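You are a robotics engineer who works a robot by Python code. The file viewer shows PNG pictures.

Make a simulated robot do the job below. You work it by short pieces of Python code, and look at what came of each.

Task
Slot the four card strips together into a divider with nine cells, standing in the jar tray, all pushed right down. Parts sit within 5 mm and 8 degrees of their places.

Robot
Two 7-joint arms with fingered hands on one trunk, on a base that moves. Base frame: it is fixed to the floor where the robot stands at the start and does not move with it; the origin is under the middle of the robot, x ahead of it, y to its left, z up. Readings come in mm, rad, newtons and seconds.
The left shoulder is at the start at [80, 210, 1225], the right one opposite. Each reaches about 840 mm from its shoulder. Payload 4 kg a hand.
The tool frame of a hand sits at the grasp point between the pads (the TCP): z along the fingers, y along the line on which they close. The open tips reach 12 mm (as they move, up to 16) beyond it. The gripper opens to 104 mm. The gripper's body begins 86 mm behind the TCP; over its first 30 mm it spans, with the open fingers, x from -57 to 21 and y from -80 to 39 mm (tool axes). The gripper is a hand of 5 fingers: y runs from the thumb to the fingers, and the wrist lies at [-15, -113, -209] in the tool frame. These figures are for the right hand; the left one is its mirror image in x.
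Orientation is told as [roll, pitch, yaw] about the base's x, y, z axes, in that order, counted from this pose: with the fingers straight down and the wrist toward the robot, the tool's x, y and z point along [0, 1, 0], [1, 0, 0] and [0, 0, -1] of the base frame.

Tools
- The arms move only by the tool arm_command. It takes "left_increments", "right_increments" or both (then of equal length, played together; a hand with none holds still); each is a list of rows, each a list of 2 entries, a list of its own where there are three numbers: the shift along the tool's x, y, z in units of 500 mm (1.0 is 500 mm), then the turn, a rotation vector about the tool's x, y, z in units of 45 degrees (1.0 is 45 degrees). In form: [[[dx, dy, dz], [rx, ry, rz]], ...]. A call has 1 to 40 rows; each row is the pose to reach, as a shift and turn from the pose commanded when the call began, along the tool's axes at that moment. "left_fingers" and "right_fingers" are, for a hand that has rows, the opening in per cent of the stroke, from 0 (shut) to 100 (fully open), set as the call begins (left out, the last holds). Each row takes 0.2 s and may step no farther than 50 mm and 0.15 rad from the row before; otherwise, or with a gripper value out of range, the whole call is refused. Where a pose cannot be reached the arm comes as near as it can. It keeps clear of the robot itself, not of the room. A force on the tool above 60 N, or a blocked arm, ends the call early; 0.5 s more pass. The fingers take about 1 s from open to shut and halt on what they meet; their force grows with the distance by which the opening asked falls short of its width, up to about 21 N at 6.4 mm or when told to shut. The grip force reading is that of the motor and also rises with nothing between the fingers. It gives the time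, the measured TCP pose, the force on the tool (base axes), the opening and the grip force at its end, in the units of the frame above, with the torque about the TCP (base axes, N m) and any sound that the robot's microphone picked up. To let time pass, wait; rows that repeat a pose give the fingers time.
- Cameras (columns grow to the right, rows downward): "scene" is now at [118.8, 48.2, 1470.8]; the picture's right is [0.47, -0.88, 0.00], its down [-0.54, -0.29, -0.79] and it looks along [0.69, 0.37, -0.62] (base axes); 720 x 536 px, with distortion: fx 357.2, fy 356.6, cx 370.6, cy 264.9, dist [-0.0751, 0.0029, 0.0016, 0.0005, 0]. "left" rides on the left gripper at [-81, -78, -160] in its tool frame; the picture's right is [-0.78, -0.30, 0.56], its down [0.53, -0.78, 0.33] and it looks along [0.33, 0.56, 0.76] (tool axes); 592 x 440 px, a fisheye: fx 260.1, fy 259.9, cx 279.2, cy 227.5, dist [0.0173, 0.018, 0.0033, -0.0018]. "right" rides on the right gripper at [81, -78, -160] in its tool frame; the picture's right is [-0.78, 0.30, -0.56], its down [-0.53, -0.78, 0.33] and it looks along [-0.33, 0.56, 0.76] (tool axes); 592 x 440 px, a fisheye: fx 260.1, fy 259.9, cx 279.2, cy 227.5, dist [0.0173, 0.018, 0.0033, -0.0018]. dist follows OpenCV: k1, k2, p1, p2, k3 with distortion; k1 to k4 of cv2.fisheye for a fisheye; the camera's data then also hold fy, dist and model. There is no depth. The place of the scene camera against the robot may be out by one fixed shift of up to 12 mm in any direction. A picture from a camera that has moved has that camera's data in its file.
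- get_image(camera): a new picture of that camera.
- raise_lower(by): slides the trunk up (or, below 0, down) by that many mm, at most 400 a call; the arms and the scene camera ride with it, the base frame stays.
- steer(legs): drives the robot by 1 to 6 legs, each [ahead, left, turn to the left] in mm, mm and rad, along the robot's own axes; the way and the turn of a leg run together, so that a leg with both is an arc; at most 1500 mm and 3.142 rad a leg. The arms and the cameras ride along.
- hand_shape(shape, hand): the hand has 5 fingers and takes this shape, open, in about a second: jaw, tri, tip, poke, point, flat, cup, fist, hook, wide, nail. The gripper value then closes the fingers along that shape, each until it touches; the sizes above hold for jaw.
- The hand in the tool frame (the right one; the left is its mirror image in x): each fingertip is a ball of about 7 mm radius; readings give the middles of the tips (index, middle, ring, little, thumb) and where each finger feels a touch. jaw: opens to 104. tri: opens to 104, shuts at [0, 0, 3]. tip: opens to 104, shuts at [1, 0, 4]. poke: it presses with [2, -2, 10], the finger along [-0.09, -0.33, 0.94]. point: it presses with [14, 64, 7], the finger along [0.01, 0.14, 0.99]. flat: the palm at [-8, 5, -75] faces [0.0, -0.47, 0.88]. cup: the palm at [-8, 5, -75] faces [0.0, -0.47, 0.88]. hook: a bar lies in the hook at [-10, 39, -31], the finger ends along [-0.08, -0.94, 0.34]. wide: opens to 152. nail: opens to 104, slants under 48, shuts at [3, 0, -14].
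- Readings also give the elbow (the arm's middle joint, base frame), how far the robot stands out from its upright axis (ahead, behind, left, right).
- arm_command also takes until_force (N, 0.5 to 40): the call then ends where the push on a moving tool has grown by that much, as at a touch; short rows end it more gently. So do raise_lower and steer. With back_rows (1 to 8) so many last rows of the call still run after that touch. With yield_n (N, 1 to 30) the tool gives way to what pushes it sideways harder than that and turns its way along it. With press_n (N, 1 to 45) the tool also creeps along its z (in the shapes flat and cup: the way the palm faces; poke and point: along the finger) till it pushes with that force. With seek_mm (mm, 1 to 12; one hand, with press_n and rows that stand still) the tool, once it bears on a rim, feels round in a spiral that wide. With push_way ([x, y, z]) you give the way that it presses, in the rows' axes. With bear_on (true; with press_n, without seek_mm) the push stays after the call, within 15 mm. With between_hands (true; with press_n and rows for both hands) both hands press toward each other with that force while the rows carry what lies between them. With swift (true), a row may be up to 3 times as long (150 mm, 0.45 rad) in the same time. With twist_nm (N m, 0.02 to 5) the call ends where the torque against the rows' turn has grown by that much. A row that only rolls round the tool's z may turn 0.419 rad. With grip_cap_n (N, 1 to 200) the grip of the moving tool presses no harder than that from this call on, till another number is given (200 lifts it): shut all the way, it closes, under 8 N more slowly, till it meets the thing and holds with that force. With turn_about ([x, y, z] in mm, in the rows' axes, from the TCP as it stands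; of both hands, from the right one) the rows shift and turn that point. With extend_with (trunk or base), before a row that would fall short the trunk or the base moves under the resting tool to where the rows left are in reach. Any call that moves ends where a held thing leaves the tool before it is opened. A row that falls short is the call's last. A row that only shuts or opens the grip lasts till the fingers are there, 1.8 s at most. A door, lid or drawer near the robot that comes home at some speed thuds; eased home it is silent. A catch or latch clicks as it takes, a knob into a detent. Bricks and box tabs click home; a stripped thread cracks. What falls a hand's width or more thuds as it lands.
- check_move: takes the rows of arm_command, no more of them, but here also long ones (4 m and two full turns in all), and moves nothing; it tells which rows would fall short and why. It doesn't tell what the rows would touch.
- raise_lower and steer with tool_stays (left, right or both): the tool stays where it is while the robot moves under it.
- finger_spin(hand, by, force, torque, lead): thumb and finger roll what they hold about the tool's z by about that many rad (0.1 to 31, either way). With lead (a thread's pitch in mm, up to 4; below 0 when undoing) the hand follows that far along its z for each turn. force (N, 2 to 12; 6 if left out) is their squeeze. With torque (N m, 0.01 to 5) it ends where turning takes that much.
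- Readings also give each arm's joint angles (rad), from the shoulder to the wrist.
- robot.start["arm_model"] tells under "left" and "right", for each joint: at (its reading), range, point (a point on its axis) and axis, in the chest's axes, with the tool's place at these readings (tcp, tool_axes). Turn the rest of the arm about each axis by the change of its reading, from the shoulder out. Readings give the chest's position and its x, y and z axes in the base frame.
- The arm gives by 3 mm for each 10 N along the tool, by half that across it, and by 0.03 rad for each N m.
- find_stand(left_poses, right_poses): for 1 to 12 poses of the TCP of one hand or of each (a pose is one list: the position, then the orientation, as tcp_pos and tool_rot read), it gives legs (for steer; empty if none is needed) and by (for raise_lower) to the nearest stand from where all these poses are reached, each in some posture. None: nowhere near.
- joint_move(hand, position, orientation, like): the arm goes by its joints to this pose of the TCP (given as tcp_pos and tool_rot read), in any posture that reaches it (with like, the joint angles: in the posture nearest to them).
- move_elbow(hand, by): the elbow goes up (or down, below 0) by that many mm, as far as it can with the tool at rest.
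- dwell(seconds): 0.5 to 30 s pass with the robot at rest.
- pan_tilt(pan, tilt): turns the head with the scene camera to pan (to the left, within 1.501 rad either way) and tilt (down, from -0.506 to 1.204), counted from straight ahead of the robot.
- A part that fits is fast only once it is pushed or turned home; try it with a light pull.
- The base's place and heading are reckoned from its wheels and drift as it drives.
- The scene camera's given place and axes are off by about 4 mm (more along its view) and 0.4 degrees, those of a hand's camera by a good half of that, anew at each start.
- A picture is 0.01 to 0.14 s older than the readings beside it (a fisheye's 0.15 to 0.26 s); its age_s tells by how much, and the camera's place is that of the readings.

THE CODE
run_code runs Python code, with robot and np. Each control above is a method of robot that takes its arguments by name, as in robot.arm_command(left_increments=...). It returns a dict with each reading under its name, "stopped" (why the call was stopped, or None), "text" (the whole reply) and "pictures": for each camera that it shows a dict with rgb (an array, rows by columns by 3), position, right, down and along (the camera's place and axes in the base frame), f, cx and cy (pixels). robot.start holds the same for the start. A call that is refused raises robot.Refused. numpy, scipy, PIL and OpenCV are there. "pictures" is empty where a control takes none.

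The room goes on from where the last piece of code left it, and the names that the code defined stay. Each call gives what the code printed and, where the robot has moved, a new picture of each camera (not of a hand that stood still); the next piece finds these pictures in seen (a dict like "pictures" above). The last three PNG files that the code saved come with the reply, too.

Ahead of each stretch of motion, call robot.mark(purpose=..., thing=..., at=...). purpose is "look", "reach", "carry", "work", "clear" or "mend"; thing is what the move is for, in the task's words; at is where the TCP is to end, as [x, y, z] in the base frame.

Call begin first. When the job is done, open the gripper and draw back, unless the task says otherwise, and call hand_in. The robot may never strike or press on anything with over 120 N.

Request:
begin()

```text
The code runs in /workdir/runs/start0.
time_s: 0.0
left_tcp_pos: [440.2, 388.0, 1109.8]
left_tool_rot: [-0.002, 0.002, 0.0]
left_wrist_force: [0.4, -0.1, 0.6]
left_wrist_torque: [-0.01, -0.03, -0.02]
left_gripper_width: 103.7
left_gripper_force: 0.0
left_shape: jaw
left_fingertips: [[-6.1, 57.7, 2.7], [11.0, 59.4, 4.3], [27.8, 61.0, 0.0], [42.8, 57.7, -18.9], [-0.6, -59.2, 2.2]]
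left_joint angles: [1.04, 1.005, -0.449, 1.874, 0.867, -2.014, 0.033]
left_elbow: [193.8, 427.0, 1049.7]
right_tcp_pos: [492.9, 33.8, 1135.8]
right_tool_rot: [-0.002, 0.002, -0.002]
right_wrist_force: [0.8, -0.3, -0.3]
right_wrist_torque: [0.0, -0.02, -0.01]
right_gripper_width: 103.4
right_gripper_force: 0.0
right_shape: jaw
right_fingertips: [[6.0, 58.4, 3.3], [-10.8, 58.7, 3.7], [-28.1, 59.2, 0.0], [-43.0, 58.0, -19.2], [0.3, -59.0, 1.8]]
right_joint angles: [-0.826, 1.11, 0.229, 1.585, -0.658, -2.014, 0.173]
right_elbow: [253.4, -15.5, 1073.8]
trunk travel left (down, up): [-600.0, 240.0]
robot x, y, heading: [-0.8, 1.2, 0.001]
stands out: [569.0, 270.0, 496.0, 299.0]
chest position: [2.6, 1.1, 1226.0]
chest axes: [[1.0, 0.0, -0.0024], [0.0, 1.0, -0.0017], [0.0024, 0.0017, 1.0]]
head pan, tilt: [0.492, 0.663]
at 0 s; pictures: scene, right, left
```

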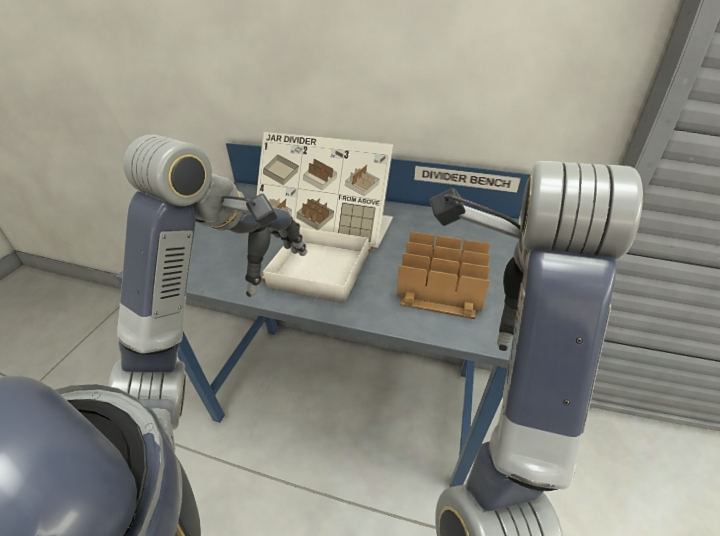

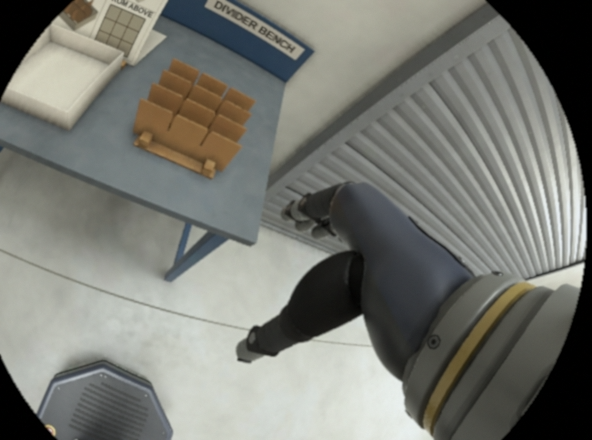

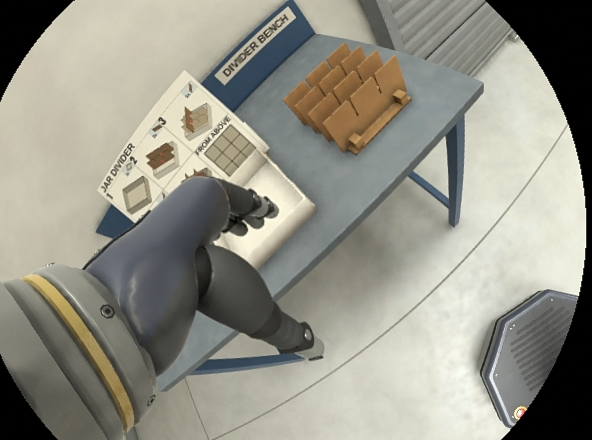

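```python
from PIL import Image
import cv2, os
print(robot.start.keys())
P=robot.start['pictures']
for k,v in P.items():
    print(k,{a:(b if a!='rgb' else b.shape) for a,b in v.items()})
print(robot.start['arm_model'])
def crop(p,box,s,name):
    im=Image.fromarray(p['rgb'] if isinstance(p,dict) else p).crop(box)
    im=im.resize((int(im.width*s),int(im.height*s)),Image.LANCZOS); im.save(name)
crop(P['scene'],(250,120,410,260),7,'a.png')
crop(P['scene'],(380,215,510,330),8,'b.png')
crop(P['left'],(80,40,430,280),3.5,'c.png')
print(os.listdir('.'))
```

```text
dict_keys(['stopped', 'text', 'time_s', 'left_tcp_pos', 'left_tool_rot', 'left_wrist_force', 'left_wrist_torque', 'left_gripper_width', 'left_gripper_force', 'left_shape', 'left_fingertips', 'left_joint angles', 'left_elbow', 'right_tcp_pos', 'right_tool_rot', 'right_wrist_force', 'right_wrist_torque', 'right_gripper_width', 'right_gripper_force', 'right_shape', 'right_fingertips', 'right_joint angles', 'right_elbow', 'trunk travel left (down, up)', 'robot x, y, heading', 'stands out', 'chest position', 'chest axes', 'head pan, tilt', 'pictures', 'arm_model'])
scene {'position': array([ 118.8,   48.2, 1470.8]), 'right': array([ 4.728e-01, -8.812e-01,  4.000e-04]), 'down': array([-0.544 , -0.2922, -0.7866]), 'along': array([ 0.6932,  0.3717, -0.6175]), 'f': 357.2, 'cx': 370.6, 'cy': 264.9, 'fy': 356.6, 'dist': array([-0.0751,  0.0029,  0.0016,  0.0005,  0.    ]), 'model': 'radial', 'age_s': 0.039, 'rgb': (536, 720, 3)}
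right {'position': array([ 414.5,  115.9, 1297. ]), 'right': array([ 0.2954, -0.7745,  0.5593]), 'down': array([-0.7771, -0.5354, -0.3309]), 'along': array([ 0.5557, -0.3369, -0.7601]), 'f': 260.1, 'cx': 279.2, 'cy': 227.5, 'fy': 259.9, 'dist': array([ 0.0173,  0.018 ,  0.0033, -0.0018]), 'model': 'fisheye', 'age_s': 0.189, 'rgb': (440, 592, 3)}
left {'position': array([ 361.4,  306.8, 1269.4]), 'right': array([-0.2986, -0.7767, -0.5546]), 'down': array([-0.7775,  0.5349, -0.3306]), 'along': array([ 0.5534,  0.3325, -0.7637]), 'f': 260.1, 'cx': 279.2, 'cy': 227.5, 'fy': 259.9, 'dist': array([ 0.0173,  0.018 ,  0.0033, -0.0018]), 'model': 'fisheye', 'age_s': 0.194, 'rgb': (440, 592, 3)}
{'left': {'at': [1.03952, 1.00583, -0.4489, 1.87431, 0.86813, -2.01428, 0.03368], 'range': [[-1.8675, 1.8675], [-1.15192, 2.16421], [-2.56563, 2.56563], [0.03491, 2.56563], [-2.86234, 2.86234], [-2.00713, 2.00713], [-3.00197, 3.00197]], 'point': [[76.9, 207.8, 70.6], [77.1, 207.9, 0.6], [115.7, 273.6, -47.4], [193.5, 422.8, -174.6], [225.8, 404.6, -83.8], [319.7, 398.1, 97.2], [362.0, 398.2, 41.4]], 'axis': [[-0.0024, -0.0017, 1.0], [0.8621, -0.5067, 0.0012], [-0.4292, -0.729, 0.5332], [0.6599, -0.6562, -0.366], [-0.4602, 0.0321, -0.8872], [-0.0268, -0.9994, -0.0222], [-0.604, -0.0015, 0.797]], 'slides': [False, False, False, False, False, False, False], 'tcp': [433.7, 383.5, -111.7], 'tool_axes': [[-0.0001, 1.0, 0.0019], [1.0, 0.0001, 0.0027], [0.0027, 0.0019, -1.0]]}, 'right': {'at': [-0.82502, 1.11003, 0.22794, 1.58528, -0.65781, -2.01446, 0.17244], 'range': [[-1.8675, 1.8675], [-1.15192, 2.16421], [-2.56563, 2.56563], [0.03491, 2.56563], [-2.86234, 2.86234], [-2.00713, 2.00713], [-3.00197, 3.00197]], 'point': [[76.9, -212.2, 69.9], [77.1, -212.1, -0.1], [131.9, -152.8, -39.9], [250.5,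 -17.7, -150.2], [281.3, -16.2, -57.1], [372.9, 15.2, 122.5], [415.3, 15.3, 66.7]], 'axis': [[0.0024, 0.0017, -1.0], [0.7346, -0.6785, 0.0006], [0.6088, 0.6587, -0.4421], [0.6479, -0.7344, -0.2021], [0.4489, 0.1538, 0.8802], [0.1365, -0.9853, 0.1026], [0.6048, 0.0009, -0.7964]], 'slides': [False, False, False, False, False, False, False], 'tcp': [487.2, 30.4, -86.3], 'tool_axes': [[0.0001, 1.0, 0.0012], [1.0, -0.0001, 0.0038], [0.0038, 0.0012, -1.0]]}}
['now.json', '.link', '.new', 'a.png', '.mark', 'c.png', '.shown', 'printed.txt', 'pics', 'b.png']
at 0 s; pictures: a.png, b.png, c.png
```

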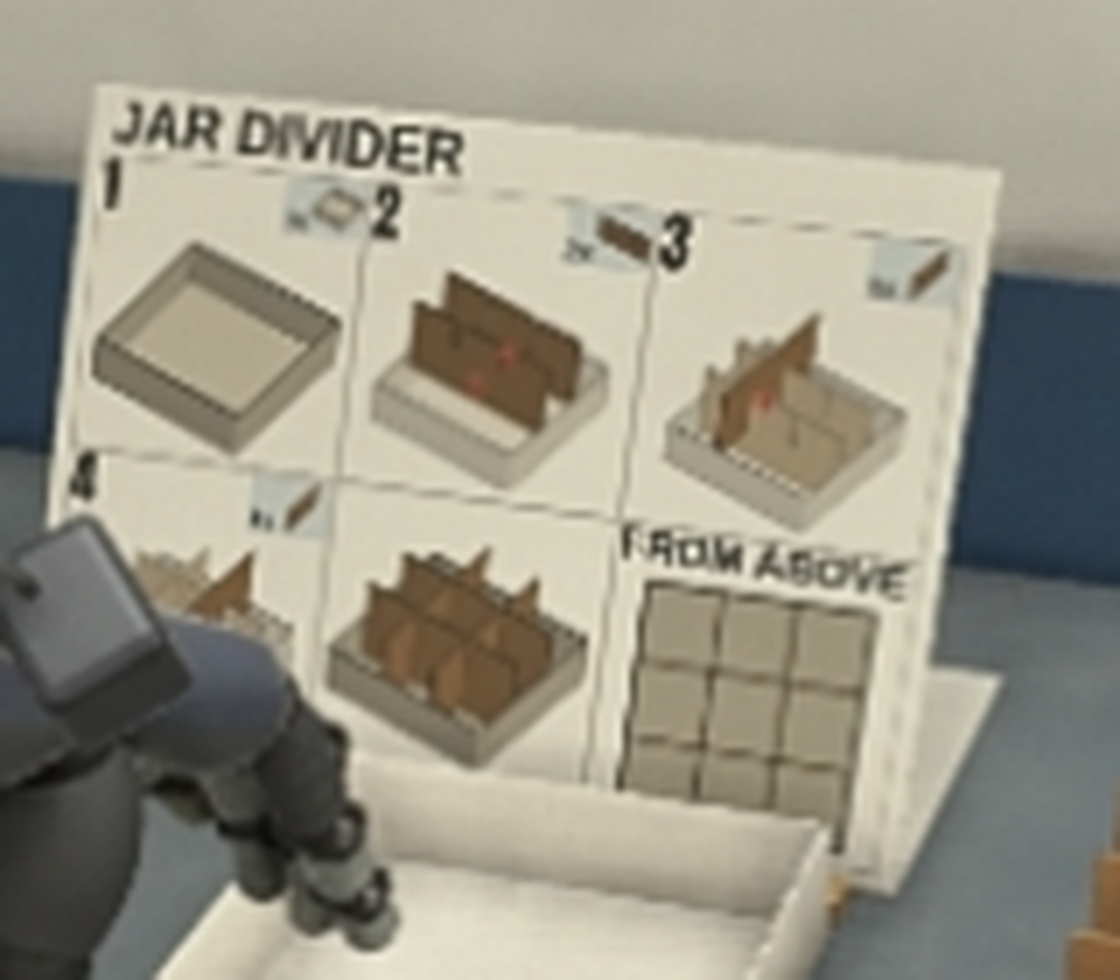

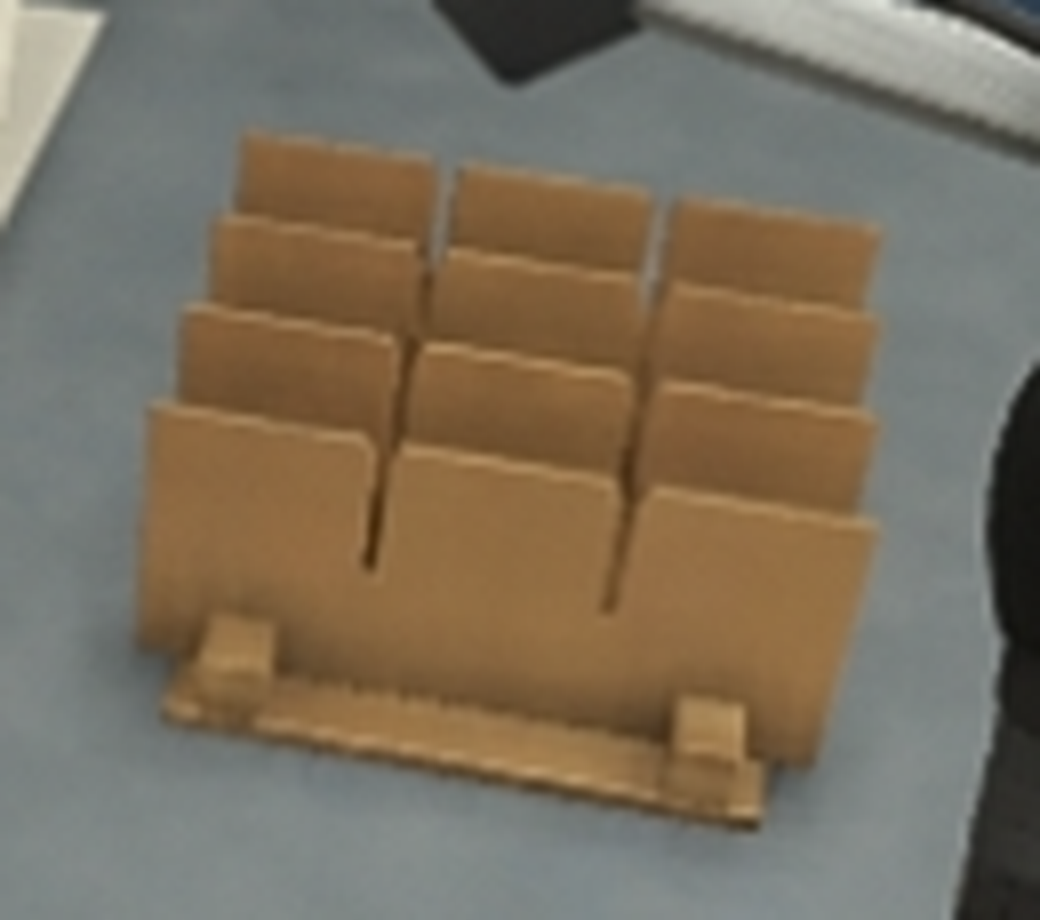

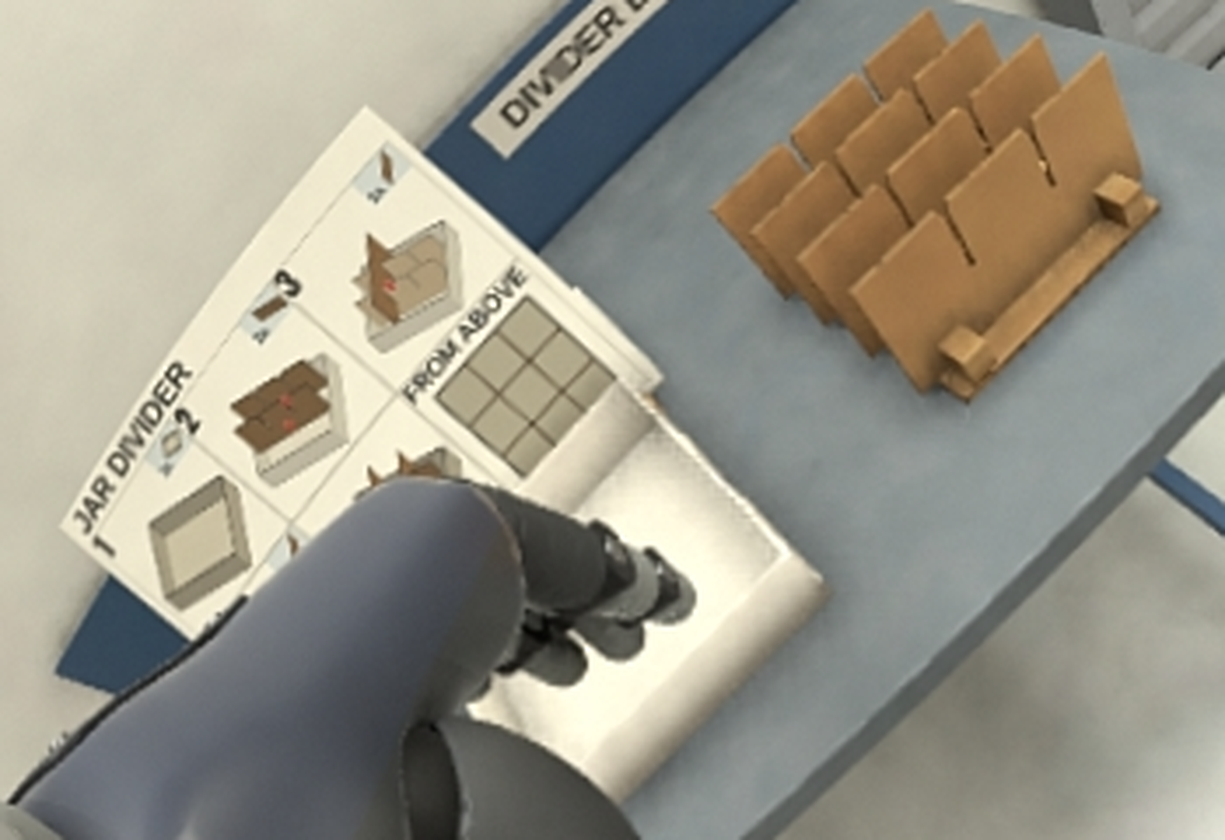

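```python
from scipy.spatial.transform import Rotation as Rot
from scipy.optimize import least_squares
np.set_printoptions(precision=2,suppress=True,linewidth=150)
def avg(cam,n=6):
    ims=[]
    for i in range(n):
        r=robot.get_image(camera=cam); p=r['pictures'][cam]; ims.append(p['rgb'].astype(float))
    p=dict(p); p['rgb']=np.clip(np.mean(ims,0)+.5,0,255).astype(np.uint8); return p
def K(p): return np.array([[p['f'],0,p['cx']],[0,p['fy'],p['cy']],[0,0,1.]])
def Rc(p):
    R=np.array([p['right'],p['down'],p['along']],float); u,s,v=np.linalg.svd(R); return u@v
def ray(p,uv):
    pt=np.array(uv,float).reshape(-1,1,2)
    if p['model']=='fisheye': n=cv2.fisheye.undistortPoints(pt,K(p),np.array(p['dist'],float))
    else: n=cv2.undistortPointsIter(pt,K(p),np.array(p['dist'],float),None,None,(3,100,1e-9))
    n=n.reshape(-1,2); d=np.c_[n,np.ones(len(n))]@Rc(p); d/=np.linalg.norm(d,axis=1)[:,None]
    return d[0] if np.ndim(uv)==1 else d
def proj(p,X):
    X=np.array(X,float); one=X.ndim==1
    c=(X.reshape(-1,3)-p['position'])@Rc(p).T
    D=np.array(p['dist'],float)
    if p['model']=='fisheye':
        r=np.hypot(c[:,0],c[:,1]); th=np.arctan2(r,c[:,2]); td=th*(1+D[0]*th**2+D[1]*th**4+D[2]*th**6+D[3]*th**8)
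        x=c[:,0]/np.maximum(r,1e-9)*td; y=c[:,1]/np.maximum(r,1e-9)*td
    else:
        a=c[:,0]/c[:,2]; b=c[:,1]/c[:,2]; r2=a*a+b*b; k=1+D[0]*r2+D[1]*r2*r2+D[4]*r2**3
        x=a*k+2*D[2]*a*b+D[3]*(r2+2*a*a); y=b*k+D[2]*(r2+2*b*b)+2*D[3]*a*b
    uv=np.c_[p['f']*x+p['cx'],p['fy']*y+p['cy']]
    return uv[0] if one else uv
def tri(obs):
    A=np.zeros((3,3));b=np.zeros(3)
    for p,uv in obs:
        d=ray(p,uv);M=np.eye(3)-np.outer(d,d);A+=M;b+=M@p['position']
    X=np.linalg.solve(A,b)
    return X,[np.round(proj(p,X)-uv,1).tolist() for p,uv in obs]
def onz(p,uv,z):
    d=ray(p,uv); return p['position']+d*(z-p['position'][2])/d[2]
from PIL import ImageDraw
def zoom(p,box,s,name,pts=None,lines=None,grid=10,gain=None):
    im=Image.fromarray(p['rgb']).crop(box)
    im=im.resize((int(im.width*s),int(im.height*s)),Image.BICUBIC)
    if gain:
        a=np.array(im).astype(float); im=Image.fromarray(np.clip((a-gain[0])*255/(gain[1]-gain[0]),0,255).astype(np.uint8))
    d=ImageDraw.Draw(im)
    f=lambda u,v:((u-box[0]+.5)*s,(v-box[1]+.5)*s)
    if grid:
        for u in range(-(-box[0]//grid)*grid,box[2],grid):
            x,_=f(u,0); d.line([x,0,x,8],fill=(255,0,0)); d.text((x+2,8),str(u),fill=(255,0,0))
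        for v in range(-(-box[1]//grid)*grid,box[3],grid):
            _,y=f(0,v); d.line([0,y,8,y],fill=(255,0,0)); d.text((10,y-5),str(v),fill=(255,0,0))
    if pts is not None:
        for X in pts:
            x,y=f(*(proj(p,X) if len(X)==3 else X)); d.ellipse([x-3,y-3,x+3,y+3],outline=(0,255,0))
    if lines is not None:
        for L in lines:
            L=np.array(L,float)
            for a,b in zip(L[:-1],L[1:]):
                uv=proj(p,np.linspace(a,b,12)); d.line([f(*q) for q in uv],fill=(0,255,255),width=1)
    im.save(name)
S0=avg('scene');L0=avg('left');R0=avg('right')
zoom(S0,(250,215,400,315),8,'a.png',gain=(120,255))
zoom(R0,(0,10,150,140),8,'b.png')
zoom(R0,(120,50,270,190),8,'c.png')
```

```text
at 0 s; pictures: a.png, b.png, c.png
```

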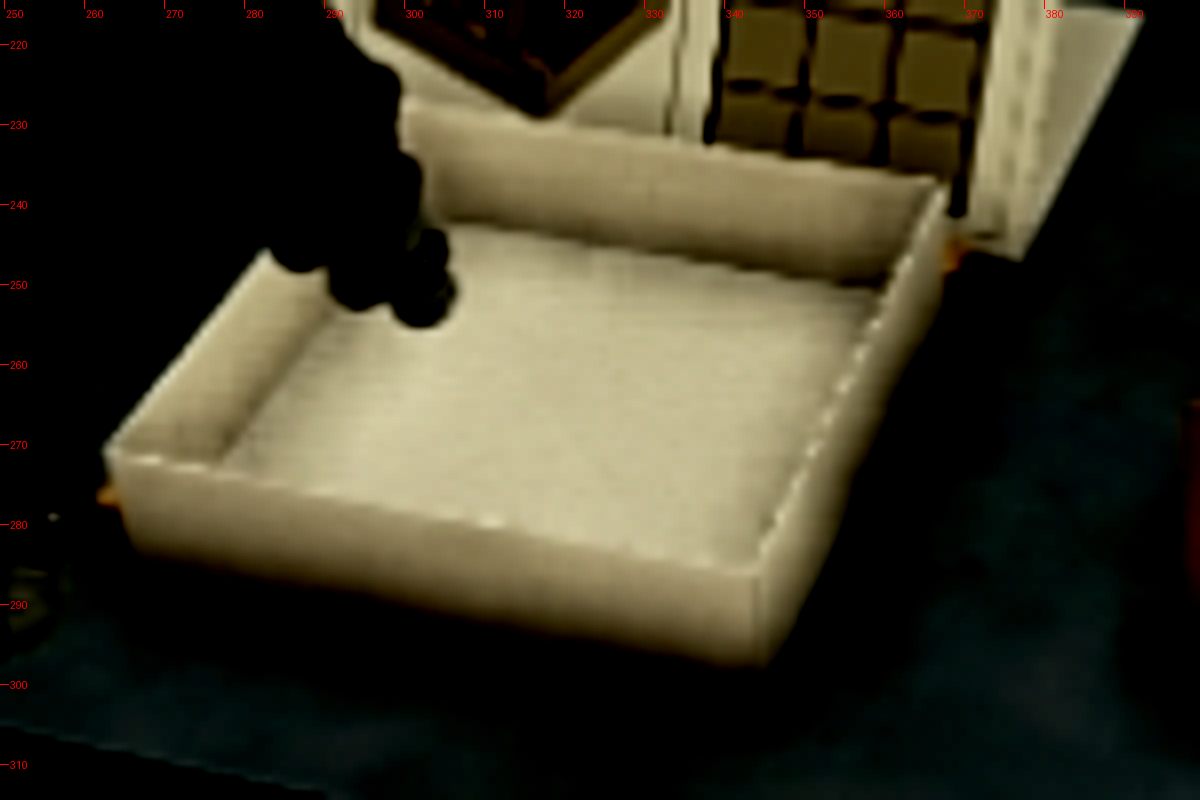

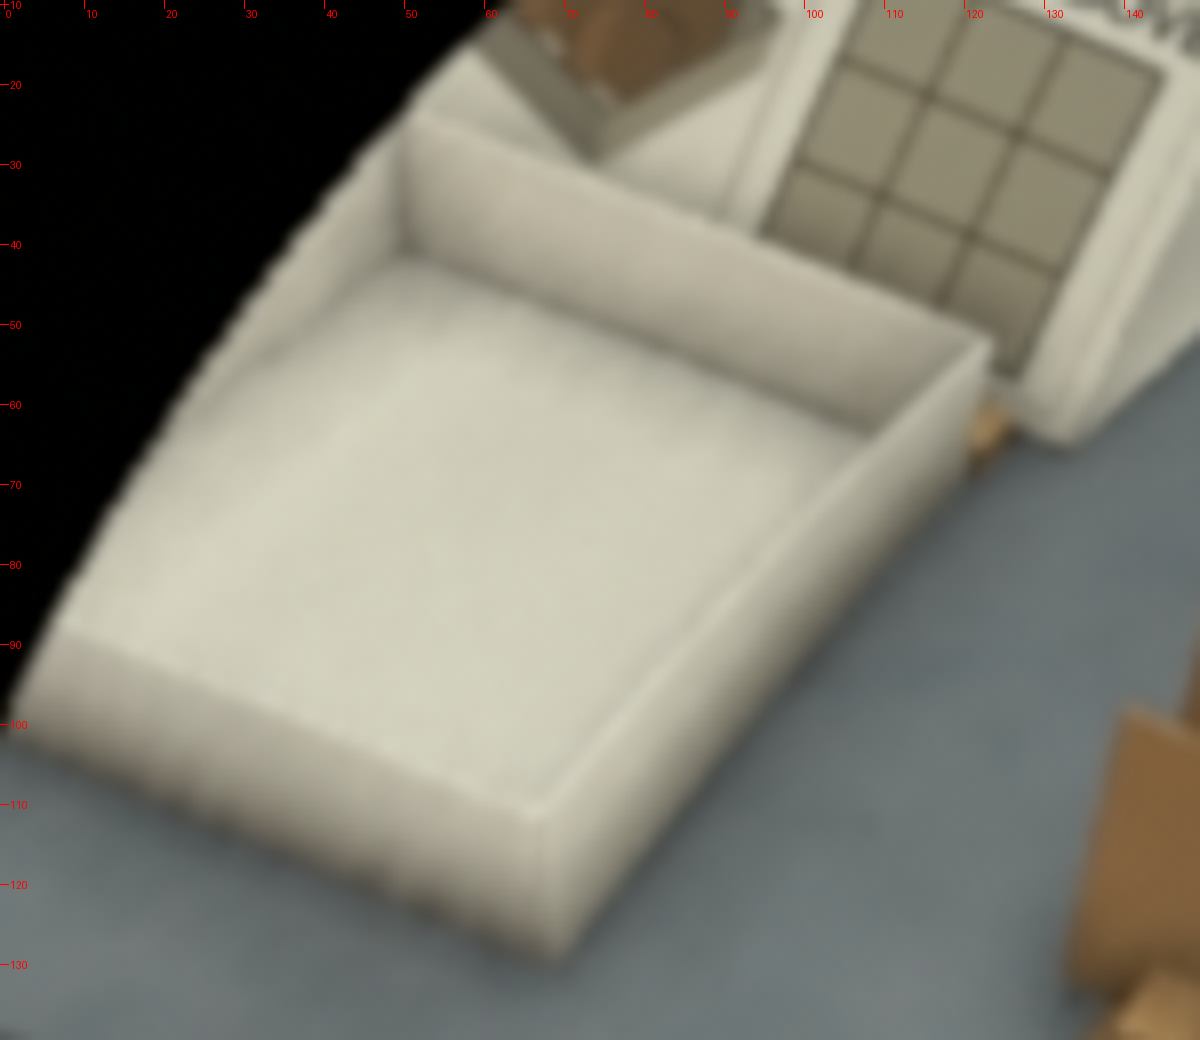

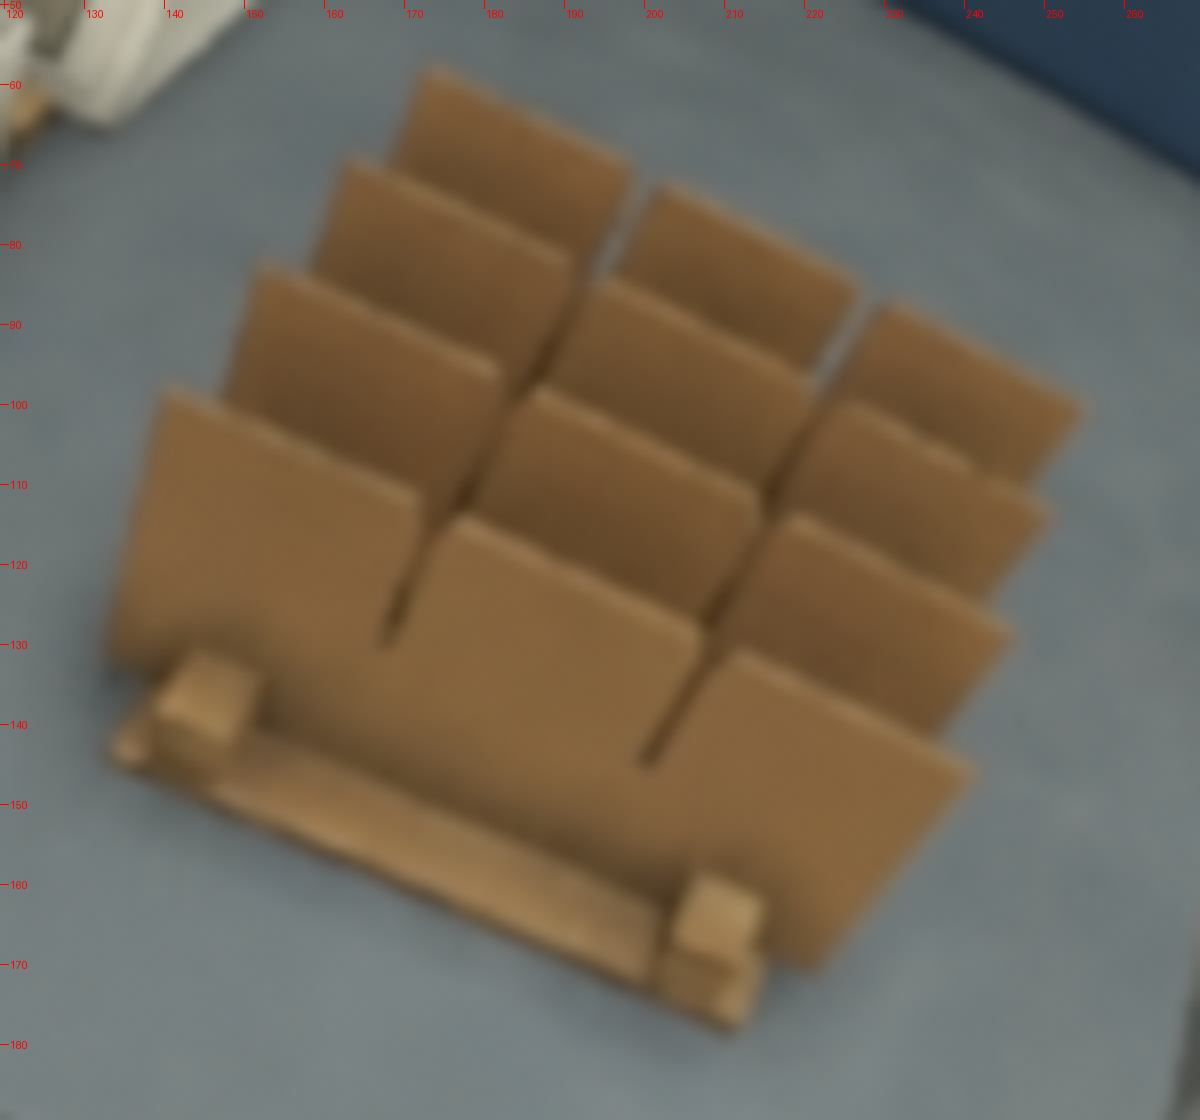

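```python
zoom(S0,(385,220,505,330),9,'a.png')
zoom(L0,(270,30,420,165),8,'b.png')
zoom(L0,(200,130,330,275),8,'c.png')
```

```text
at 0 s; pictures: a.png, b.png, c.png
```

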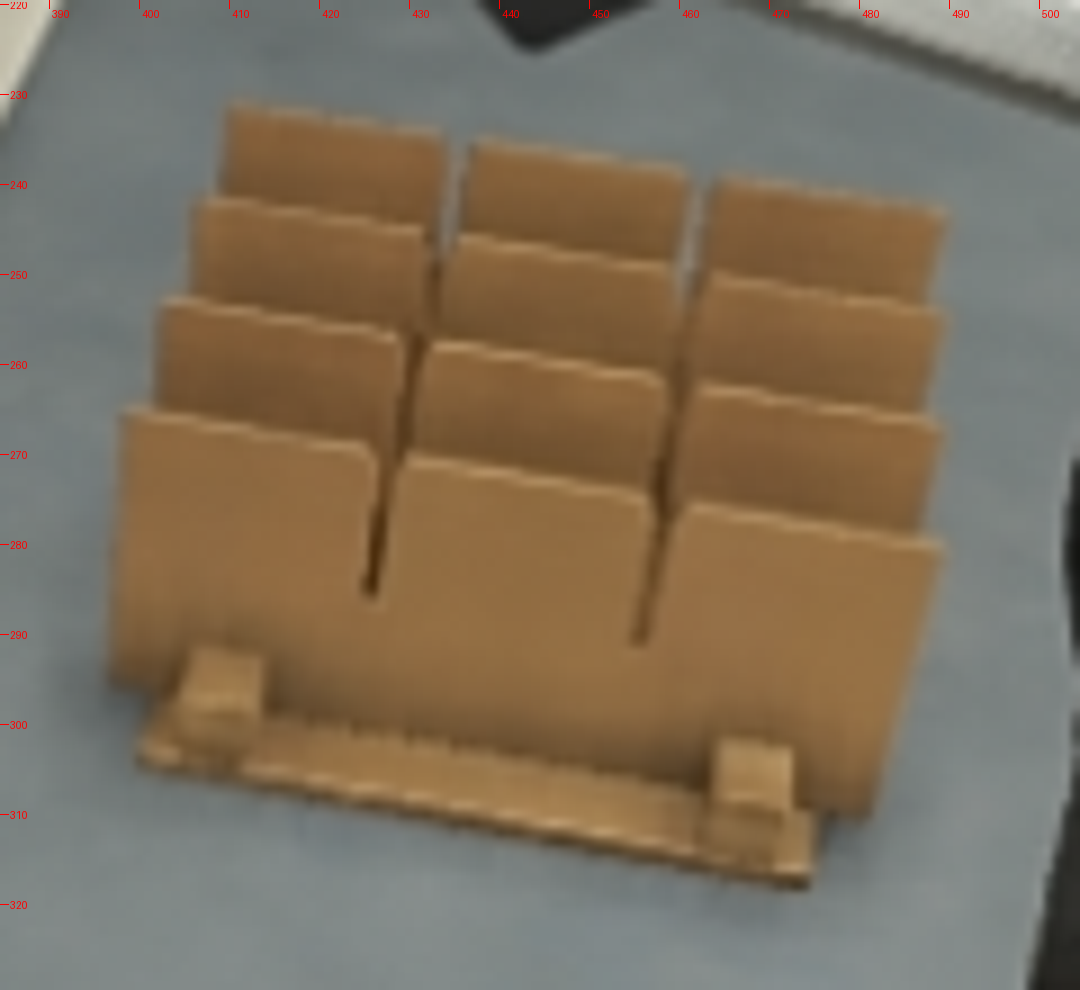

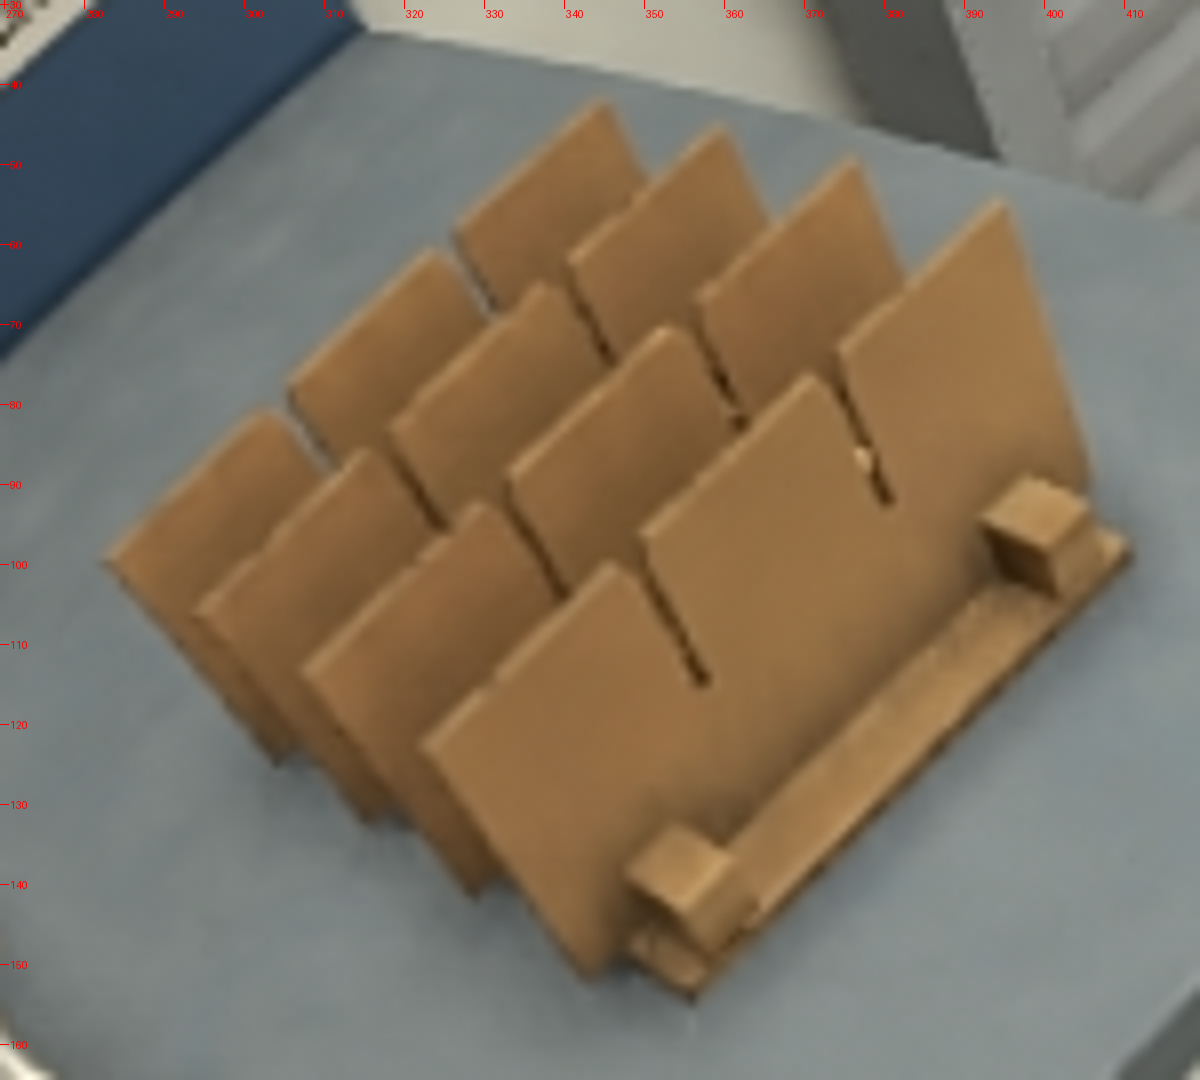

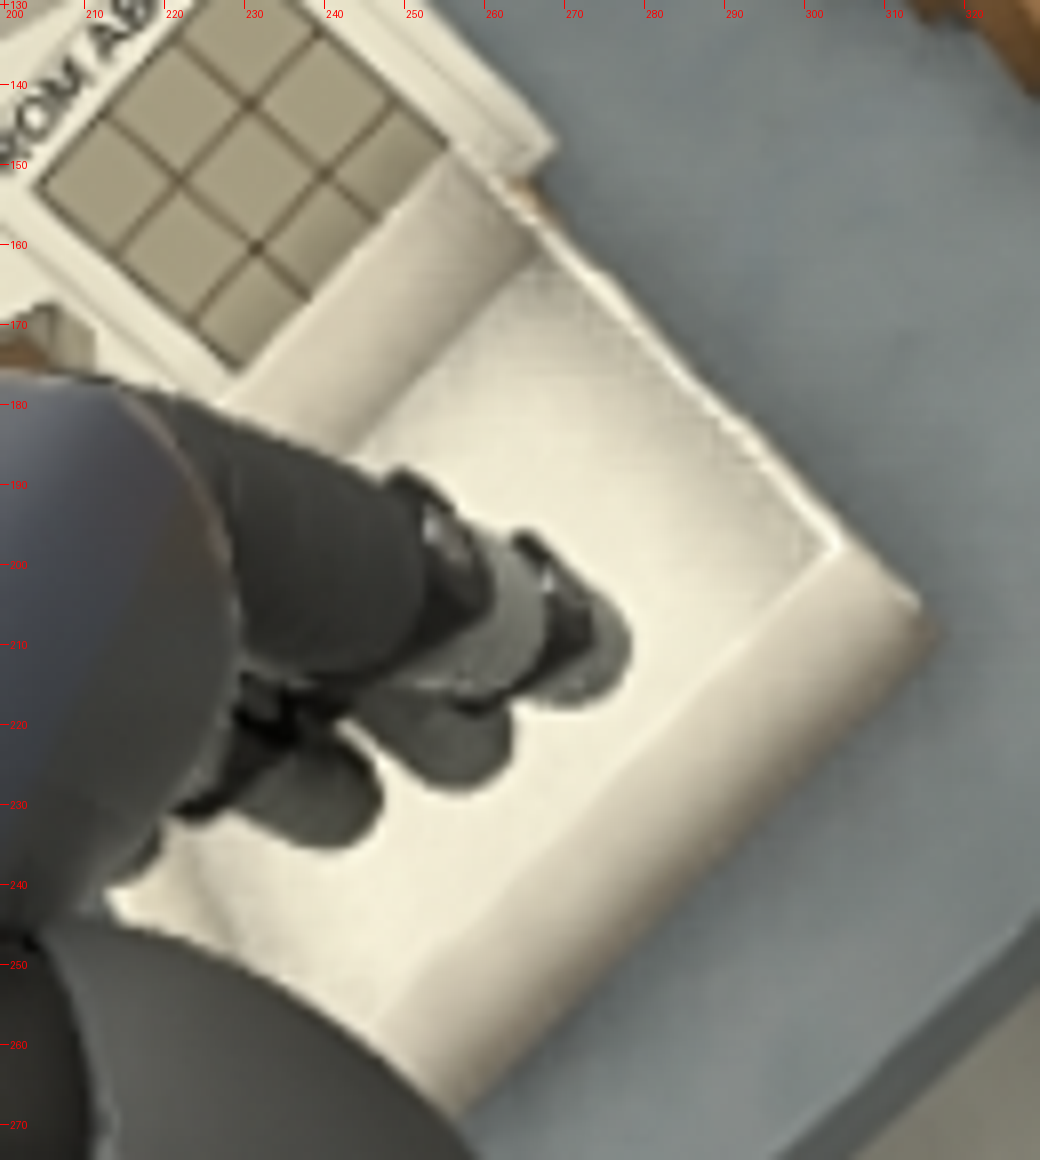

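```python
def Z(box,s,x,y): return (box[0]+x/s-.5, box[1]+y/s-.5)
s=lambda x,y:Z((385,220),9,x,y); l=lambda x,y:Z((270,30),8,x,y); r=lambda x,y:Z((120,50),8,x,y)
O={'1L':[s(122,408),l(420,744),r(163,385)],'1R':[s(945,541),l(1003,198),r(977,768)],
'2L':[s(162,298),l(301,668),r(258,260)],'2R':[s(944,425),l(855,157),r(1018,632)],
'3L':[s(197,198),l(195,608),r(346,155)],'3R':[s(945,313),l(722,123),r(1055,510)],
'4L':[s(228,103),l(102,561),r(425,64)],'4R':[s(948,208),l(606,98),r(1089,405)],
'1BL':[s(108,688),l(588,986),r(106,664)],'1BR':[s(870,820),None,r(815,978)],
'slotL':[s(370,600),l(705,686),r(385,650)],'slotR':[s(638,646),l(889,505),r(645,770)],
'rackL':[s(138,766),l(693,1003),r(112,760)],'rackR':[s(810,888),l(1134,555),r(738,1038)],
}
s2=lambda x,y:Z((250,215),8,x,y); r2=lambda x,y:Z((0,10),8,x,y); l2=lambda x,y:Z((200,130),8,x,y)
O.update({'tFR':[s2(760,570),l2(845,545),r2(538,817)],'tBR':[s2(945,178),l2(455,143),r2(992,340)],'tFRb':[s2(765,666),l2(942,632),r2(558,965)],
'tBL':[s2(402,102),None,r2(408,110)]})
XX={}
for k,v in O.items():
    obs=[(p,u) for p,u in zip((S0,L0,R0),v) if u is not None]
    X,e=tri(obs); XX[k]=X
    print(k,X,e, tri(obs[1:])[0] if len(obs)==3 else '')
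for k in '1234': d=XX[k+'R']-XX[k+'L']; print(k,np.linalg.norm(d),np.degrees(np.arctan2(d[0],-d[1])))
print(onz(S0,s2(105,452),XX['tFR'][2]))
```

```text
1L [714.14 293.03 966.09] [[1.3, 0.8], [-0.2, 0.1], [-1.2, -1.2]] [718.13 292.34 961.73]
1R [760.22  96.8  965.35] [[0.1, 1.1], [-0.5, -1.0], [-0.5, -0.5]] [763.41  95.2  961.15]
2L [760.02 303.18 967.49] [[1.0, 0.8], [-0.2, -0.1], [-0.9, -1.1]] [763.73 302.7  963.64]
2R [807.34 107.74 964.86] [[0.3, 0.9], [-0.4, -0.7], [-0.6, -0.5]] [811.37 106.04 960.71]
3L [808.65 314.46 966.25] [[0.9, 0.9], [-0.3, -0.1], [-0.7, -1.1]] [812.5  314.06 962.43]
3R [854.5  118.87 965.49] [[0.3, 0.9], [-0.5, -0.7], [-0.5, -0.4]] [858.52 117.36 961.55]
4L [859.19 326.76 964.01] [[0.8, 1.2], [-0.6, -0.4], [-0.6, -1.0]] [863.21 326.4  959.77]
4R [902.17 129.56 965.6 ] [[0.2, 1.4], [-0.9, -1.0], [-0.4, -0.4]] [906.03 128.14 961.32]
1BL [716.33 293.01 867.38] [[1.2, 0.7], [-0.2, -0.1], [-1.2, -0.8]] [721.01 292.49 861.12]
1BR [747.97  95.83 884.4 ] [[0.3, -0.1], [-0.4, -0.0]] 
slotL [729.36 227.47 916.77] [[0.9, 0.7], [-0.1, -0.3], [-1.1, -0.8]] [733.99 226.42 911.23]
slotR [744.2  160.75 917.43] [[0.7, 0.7], [-0.0, -0.4], [-0.9, -0.8]] [748.94 159.1  911.86]
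rackL [695.77 274.42 864.03] [[1.2, 0.7], [-0.4, -0.3], [-1.4, -0.5]] [700.48 273.7  857.31]
rackR [734.37 104.19 864.97] [[0.3, 0.8], [0.0, -0.6], [-0.6, -0.7]] [738.72 102.12 858.56]
tFR [639.88 394.38 916.59] [[0.8, 1.1], [-0.6, -0.4], [-0.9, -1.0]] [642.37 394.99 911.59]
tBR [846.08 443.84 915.29] [[1.2, 1.5], [-0.8, -0.1], [-0.8, -1.4]] [850.2  443.95 910.01]
tFRb [637.14 392.02 875.42] [[1.2, 3.0], [-0.6, -1.6], [-2.1, -2.7]] [645.36 396.19 857.06]
tBL [815.28 661.55 901.24] [[0.1, 0.9], [0.2, -1.1]] 
1 201.56281395867222 13.21592206931708
2 201.10504402529995 13.609269834249469
3 200.8891937092962 13.193134853881464
4 201.83691083965653 12.296868179187376
[593.   605.91 916.59]
at 0 s; pictures: none, as the robot has not moved
```

```python
AM=robot.start['arm_model']
R00=np.array([[0,1,0],[1,0,0],[0,0,-1.]]).T
def rpy2R(r): return Rot.from_euler('xyz',r).as_matrix()@R00
def R2rpy(R): return Rot.from_matrix(R@R00.T).as_euler('xyz')
def fk(h,q,full=False):
    m=AM[h]; R=np.eye(3); t=np.zeros(3); pts=[]
    for i in range(7):
        a=np.array(m['axis'][i]); a=a/np.linalg.norm(a); p=np.array(m['point'][i])
        pts.append(R@p+t)
        Ri=Rot.from_rotvec(a*(q[i]-m['at'][i])).as_matrix()
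        t=t+R@(p-Ri@p); R=R@Ri
    X=R@np.array(m['tcp'])+t; Rt=R@np.array(m['tool_axes']).T
    return (X,Rt,np.array(pts)) if full else (X,Rt)
def ik(h,X,R,q0,w=0.5):
    rg=np.array(AM[h]['range']); mid=rg.mean(1); half=(rg[:,1]-rg[:,0])/2
    q0=np.clip(q0,rg[:,0]+1e-3,rg[:,1]-1e-3)
    def f(q):
        x,r=fk(h,q); return np.r_[x-X,300*Rot.from_matrix(r@R.T).as_rotvec(),w*(q-q0),w*((q-mid)/half)**3]
    s=least_squares(f,q0,bounds=(rg[:,0],rg[:,1])); e=f(s.x)
    return s.x,np.linalg.norm(e[:6]),np.min(np.minimum(s.x-rg[:,0],rg[:,1]-s.x))
th=np.radians(13.3); U=np.array([np.cos(th),np.sin(th),0]); V=np.array([-np.sin(th),np.cos(th),0])
for k in ['1L','1R','4L','4R','tFR','tBR']: print(k,XX[k]@U,XX[k]@V)
for nm,uv in dict(fe1=(200,298),fe2=(500,363),br=(522,210),boardBR=(377,246)).items():
    X=onz(S0,uv,857); print(nm,X,X@U,X@V)
X,e=tri([(S0,(393,144.5)),(L0,(184,70.5))]); print('board TR',X,X@U,X@V,e)
X,e=tri([(S0,(263.5,132)),(L0,(97,190))]); print('board TL',X,X@U,X@V,e)
print('foot',[ (onz(S0,uv,0)@U,onz(S0,uv,0)@V) for uv in [(217,420),(272,333),(455,490)]])
for (ub,vb,zc) in [(330,200,1226),(330,200,1326),(280,220,1300),(330,240,1300),(370,240,1330)]:
    print('stand',ub,vb,zc)
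    o=np.array([ub,vb,zc])
    q=np.array(AM['right']['at'])
    for nm,X,r in [('rack1',(763,20,945),(0,0,0)),('rack1up',(763,20,1060),(0,0,0)),('trayup',(853,343,1060),(0,0,0)),('tray',(853,343,940),(0,0,0)),('tray2',(786,343,940),(0,0,0)),('rack4',(912,20,945),(0,0,0)),('rack4u',(912,20,1060),(0,0,0)),('ho',(760,150,1130),(np.pi/2,0,0))]:
        q,e,m=ik('right',np.array(X)-o,rpy2R(r),q); print('  R',nm,q,round(e,1),round(m,2))
    q=np.array(AM['left']['at'])
    for nm,X,r in [('ho',(760,210,1130),(-np.pi/2,0,0)),('Bup',(819,310,1070),(0,0,-np.pi/2)),('B',(819,310,940),(0,0,-np.pi/2)),('B2',(819,376,940),(0,0,-np.pi/2)),('B2up',(819,376,1070),(0,0,-np.pi/2))]:
        q,e,m=ik('left',np.array(X)-o,rpy2R(r),q); print('  L',nm,q,round(e,1),round(m,2))
```

```text
1L 762.3999009703346 120.88002843526695
1R 762.1041224152412 -80.68119667317777
4L 911.3153321672524 120.34310642361632
4R 907.7818709992061 -81.4566187706097
tFR 713.442075389114 236.5982356056634
tBR 925.4953091752204 237.29899087099471
fe1 [484.26 734.14 857.  ] 640.1643798879707 603.0429843730421
fe2 [643.56  23.52 857.  ] 631.7071095071694 -125.1586545953886
br [1338.89   95.58  857.  ] 1324.963714514016 -214.99473959714646
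boardBR [897.57 444.11 857.  ] 975.6661194598254 225.7105263403849
board TR [1029.67  463.   1118.06] 1108.5667454152294 213.70277428571939 [[0.5, 1.1], [-1.3, -0.2]]
board TL [ 978.09  897.96 1108.92] 1158.4345802683983 648.869441048787 [[1.4, 0.2], [-0.8, 1.1]]
foot [(np.float64(702.620330758241), np.float64(867.6923055723917)), (np.float64(1224.0996339495614), np.float64(862.3939764795645)), (np.float64(691.1572381635938), np.float64(-159.43487220084182))]
stand 330 200 1226
  R rack1 [-0.6   0.25  0.59  2.14 -0.13 -1.7  -0.08] 0.0 0.31
  R rack1up [-0.76  0.87  0.79  2.16 -0.62 -2.01 -0.54] 0.0 0.0
  R trayup [-1.1   1.15  0.56  1.17 -0.9  -1.57  0.38] 0.0 0.44
  R tray [-1.13  0.92  0.63  1.15 -0.83 -1.35  0.5 ] 0.0 0.66
  R tray2 [-1.29  0.79  0.61  1.38 -0.82 -1.47  0.55] 0.0 0.53
  R rack4 [-0.59  0.76  0.82  1.56 -0.38 -1.45 -0.33] 0.0 0.56
  R rack4u [-0.57  1.07  0.78  1.58 -0.59 -1.68 -0.43] 0.0 0.33
  R ho [-1.01  0.97  1.75  2.08  0.68 -2.01  0.16] 0.0 0.0
  L ho [ 0.69  0.11 -0.68  2.1   1.22 -1.03  0.73] 0.0 0.47
  L Bup [ 0.56  1.2  -0.86  1.41  1.55 -1.74 -0.81] 0.0 0.26
  L B [ 0.66  0.99 -1.1   1.4   1.45 -1.52 -1.01] 0.0 0.49
  L B2 [ 0.81  1.04 -1.16  1.36  1.55 -1.55 -1.15] 0.0 0.46
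  L B2up [ 0.79  1.35 -1.09  1.38  1.81 -1.65 -0.96] 0.0 0.36
stand 330 200 1326
  R rack1 [-0.55 -0.04  0.47  1.97 -0.04 -1.3   0.08] 0.0 0.59
  R rack1up [-0.49  0.29  0.47  2.15 -0.13 -1.76 -0.07] 0.0 0.24
  R trayup [-0.9   0.87  0.19  1.17 -0.56 -1.51  0.63] 0.0 0.49
  R tray [-0.89  0.72  0.19  1.   -0.57 -1.23  0.78] 0.0 0.77
  R tray2 [-1.01  0.57  0.16  1.23 -0.57 -1.36  0.85] 0.0 0.65
  R rack4 [-0.34  0.47  0.42  1.43 -0.13 -1.21 -0.1 ] 0.0 0.79
  R rack4u [-0.33  0.67  0.4   1.57 -0.2  -1.55 -0.14] 0.0 0.46
  R ho [-1.16  0.75  1.99  1.88  0.88 -1.85 -0.05] 0.0 0.16
  L ho [ 0.85 -0.14 -0.73  1.89  1.36 -1.08  0.25] 0.0 0.68
  L Bup [ 0.61  0.99 -0.97  1.42  1.41 -1.62 -0.97] 0.0 0.38
  L B [ 0.65  0.8  -1.13  1.25  1.31 -1.4  -1.21] 0.0 0.61
  L B2 [ 0.79  0.84 -1.17  1.22  1.39 -1.46 -1.34] 0.0 0.55
  L B2up [ 0.81  1.1  -1.14  1.38  1.6  -1.58 -1.1 ] 0.0 0.43
stand 280 220 1300
  R rack1 [-0.52  0.21  0.6   1.86 -0.05 -1.39 -0.12] 0.0 0.62
  R rack1up [-0.46  0.54  0.56  1.99 -0.2  -1.79 -0.25] 0.0 0.22
  R trayup [-0.84  1.    0.29  1.05 -0.6  -1.46  0.51] 0.0 0.55
  R tray [-0.84  0.83  0.3   0.91 -0.6  -1.19  0.64] 0.0 0.82
  R tray2 [-0.97  0.66  0.3   1.19 -0.59 -1.32  0.68] 0.0 0.68
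  R rack4 [-0.28  0.67  0.48  1.24 -0.18 -1.21 -0.2 ] 0.0 0.8
  R rack4u [-0.28  0.87  0.46  1.35 -0.26 -1.5  -0.22] 0.0 0.5
  R ho [-0.91  0.51  1.5   1.77  1.06 -1.62  0.2 ] 0.0 0.39
  L ho [ 0.6   0.13 -0.69  1.79  1.37 -0.86  0.43] 0.0 0.78
  L Bup [ 0.45  1.14 -0.93  1.17  1.46 -1.59 -1.01] 0.0 0.41
  L B [ 0.46  0.95 -1.05  1.04  1.39 -1.39 -1.22] 0.0 0.62
  L B2 [ 0.6   0.97 -1.09  1.02  1.45 -1.45 -1.34] 0.0 0.56
  L B2up [ 0.63  1.21 -1.07  1.15  1.62 -1.59 -1.12] 0.0 0.42
stand 330 240 1300
  R rack1 [-0.48  0.02  0.58  2.03  0.05 -1.4  -0.1 ] 0.0 0.54
  R rack1up [-0.38  0.41  0.54  2.17 -0.1  -1.88 -0.25] 0.0 0.13
  R trayup [-0.87  0.85  0.23  1.32 -0.56 -1.6   0.5 ] 0.0 0.41
  R tray [-0.88  0.65  0.25  1.2  -0.54 -1.31  0.64] 0.0 0.69
  R tray2 [-1.    0.5   0.23  1.42 -0.55 -1.44  0.72] 0.0 0.57
  R rack4 [-0.28  0.52  0.48  1.47 -0.1  -1.3  -0.23] 0.0 0.71
  R rack4u [-0.26  0.75  0.46  1.58 -0.2  -1.62 -0.26] 0.0 0.39
  R ho [-1.    0.63  1.83  1.91  0.99 -1.9   0.13] 0.0 0.11
  L ho [ 0.75 -0.09 -0.82  1.95  1.25 -0.92  0.4 ] 0.0 0.62
  L Bup [ 0.51  1.06 -0.97  1.42  1.43 -1.59 -0.85] 0.0 0.42
  L B [ 0.57  0.85 -1.15  1.3   1.33 -1.37 -1.07] 0.0 0.63
  L B2 [ 0.73  0.88 -1.19  1.29  1.4  -1.43 -1.2 ] 0.0 0.58
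  L B2up [ 0.73  1.16 -1.13  1.42  1.62 -1.55 -0.97] 0.0 0.45
stand 370 240 1330
  R rack1 [-0.44 -0.21  0.48  2.08  0.1  -1.25  0.  ] 0.0 0.48
  R rack1up [-0.36  0.15  0.5   2.29  0.02 -1.78 -0.15] 0.0 0.22
  R trayup [-0.9   0.71  0.15  1.45 -0.52 -1.63  0.59] 0.0 0.38
  R tray [-0.9   0.52  0.16  1.29 -0.52 -1.32  0.75] 0.0 0.68
  R tray2 [-1.01  0.38  0.11  1.48 -0.54 -1.44  0.86] 0.0 0.57
  R rack4 [-0.29  0.34  0.45  1.58 -0.04 -1.25 -0.19] 0.0 0.75
  R rack4u [-0.26  0.57  0.42  1.74 -0.12 -1.62 -0.22] 0.0 0.39
  R ho [-1.13  0.67  2.11  1.94  1.   -2.01 -0.01] 0.0 0.0
  L ho [ 0.85 -0.37 -0.75  1.98  1.25 -1.09  0.15] 0.0 0.58
  L Bup [ 0.57  0.88 -0.97  1.59  1.32 -1.62 -0.83] 0.0 0.38
  L B [ 0.66  0.68 -1.16  1.42  1.19 -1.39 -1.09] 0.0 0.62
  L B2 [ 0.85  0.71 -1.22  1.42  1.27 -1.45 -1.22] 0.0 0.55
  L B2up [ 0.83  1.01 -1.16  1.59  1.52 -1.56 -0.94] 0.0 0.44
at 0 s; pictures: none, as the robot has not moved
```

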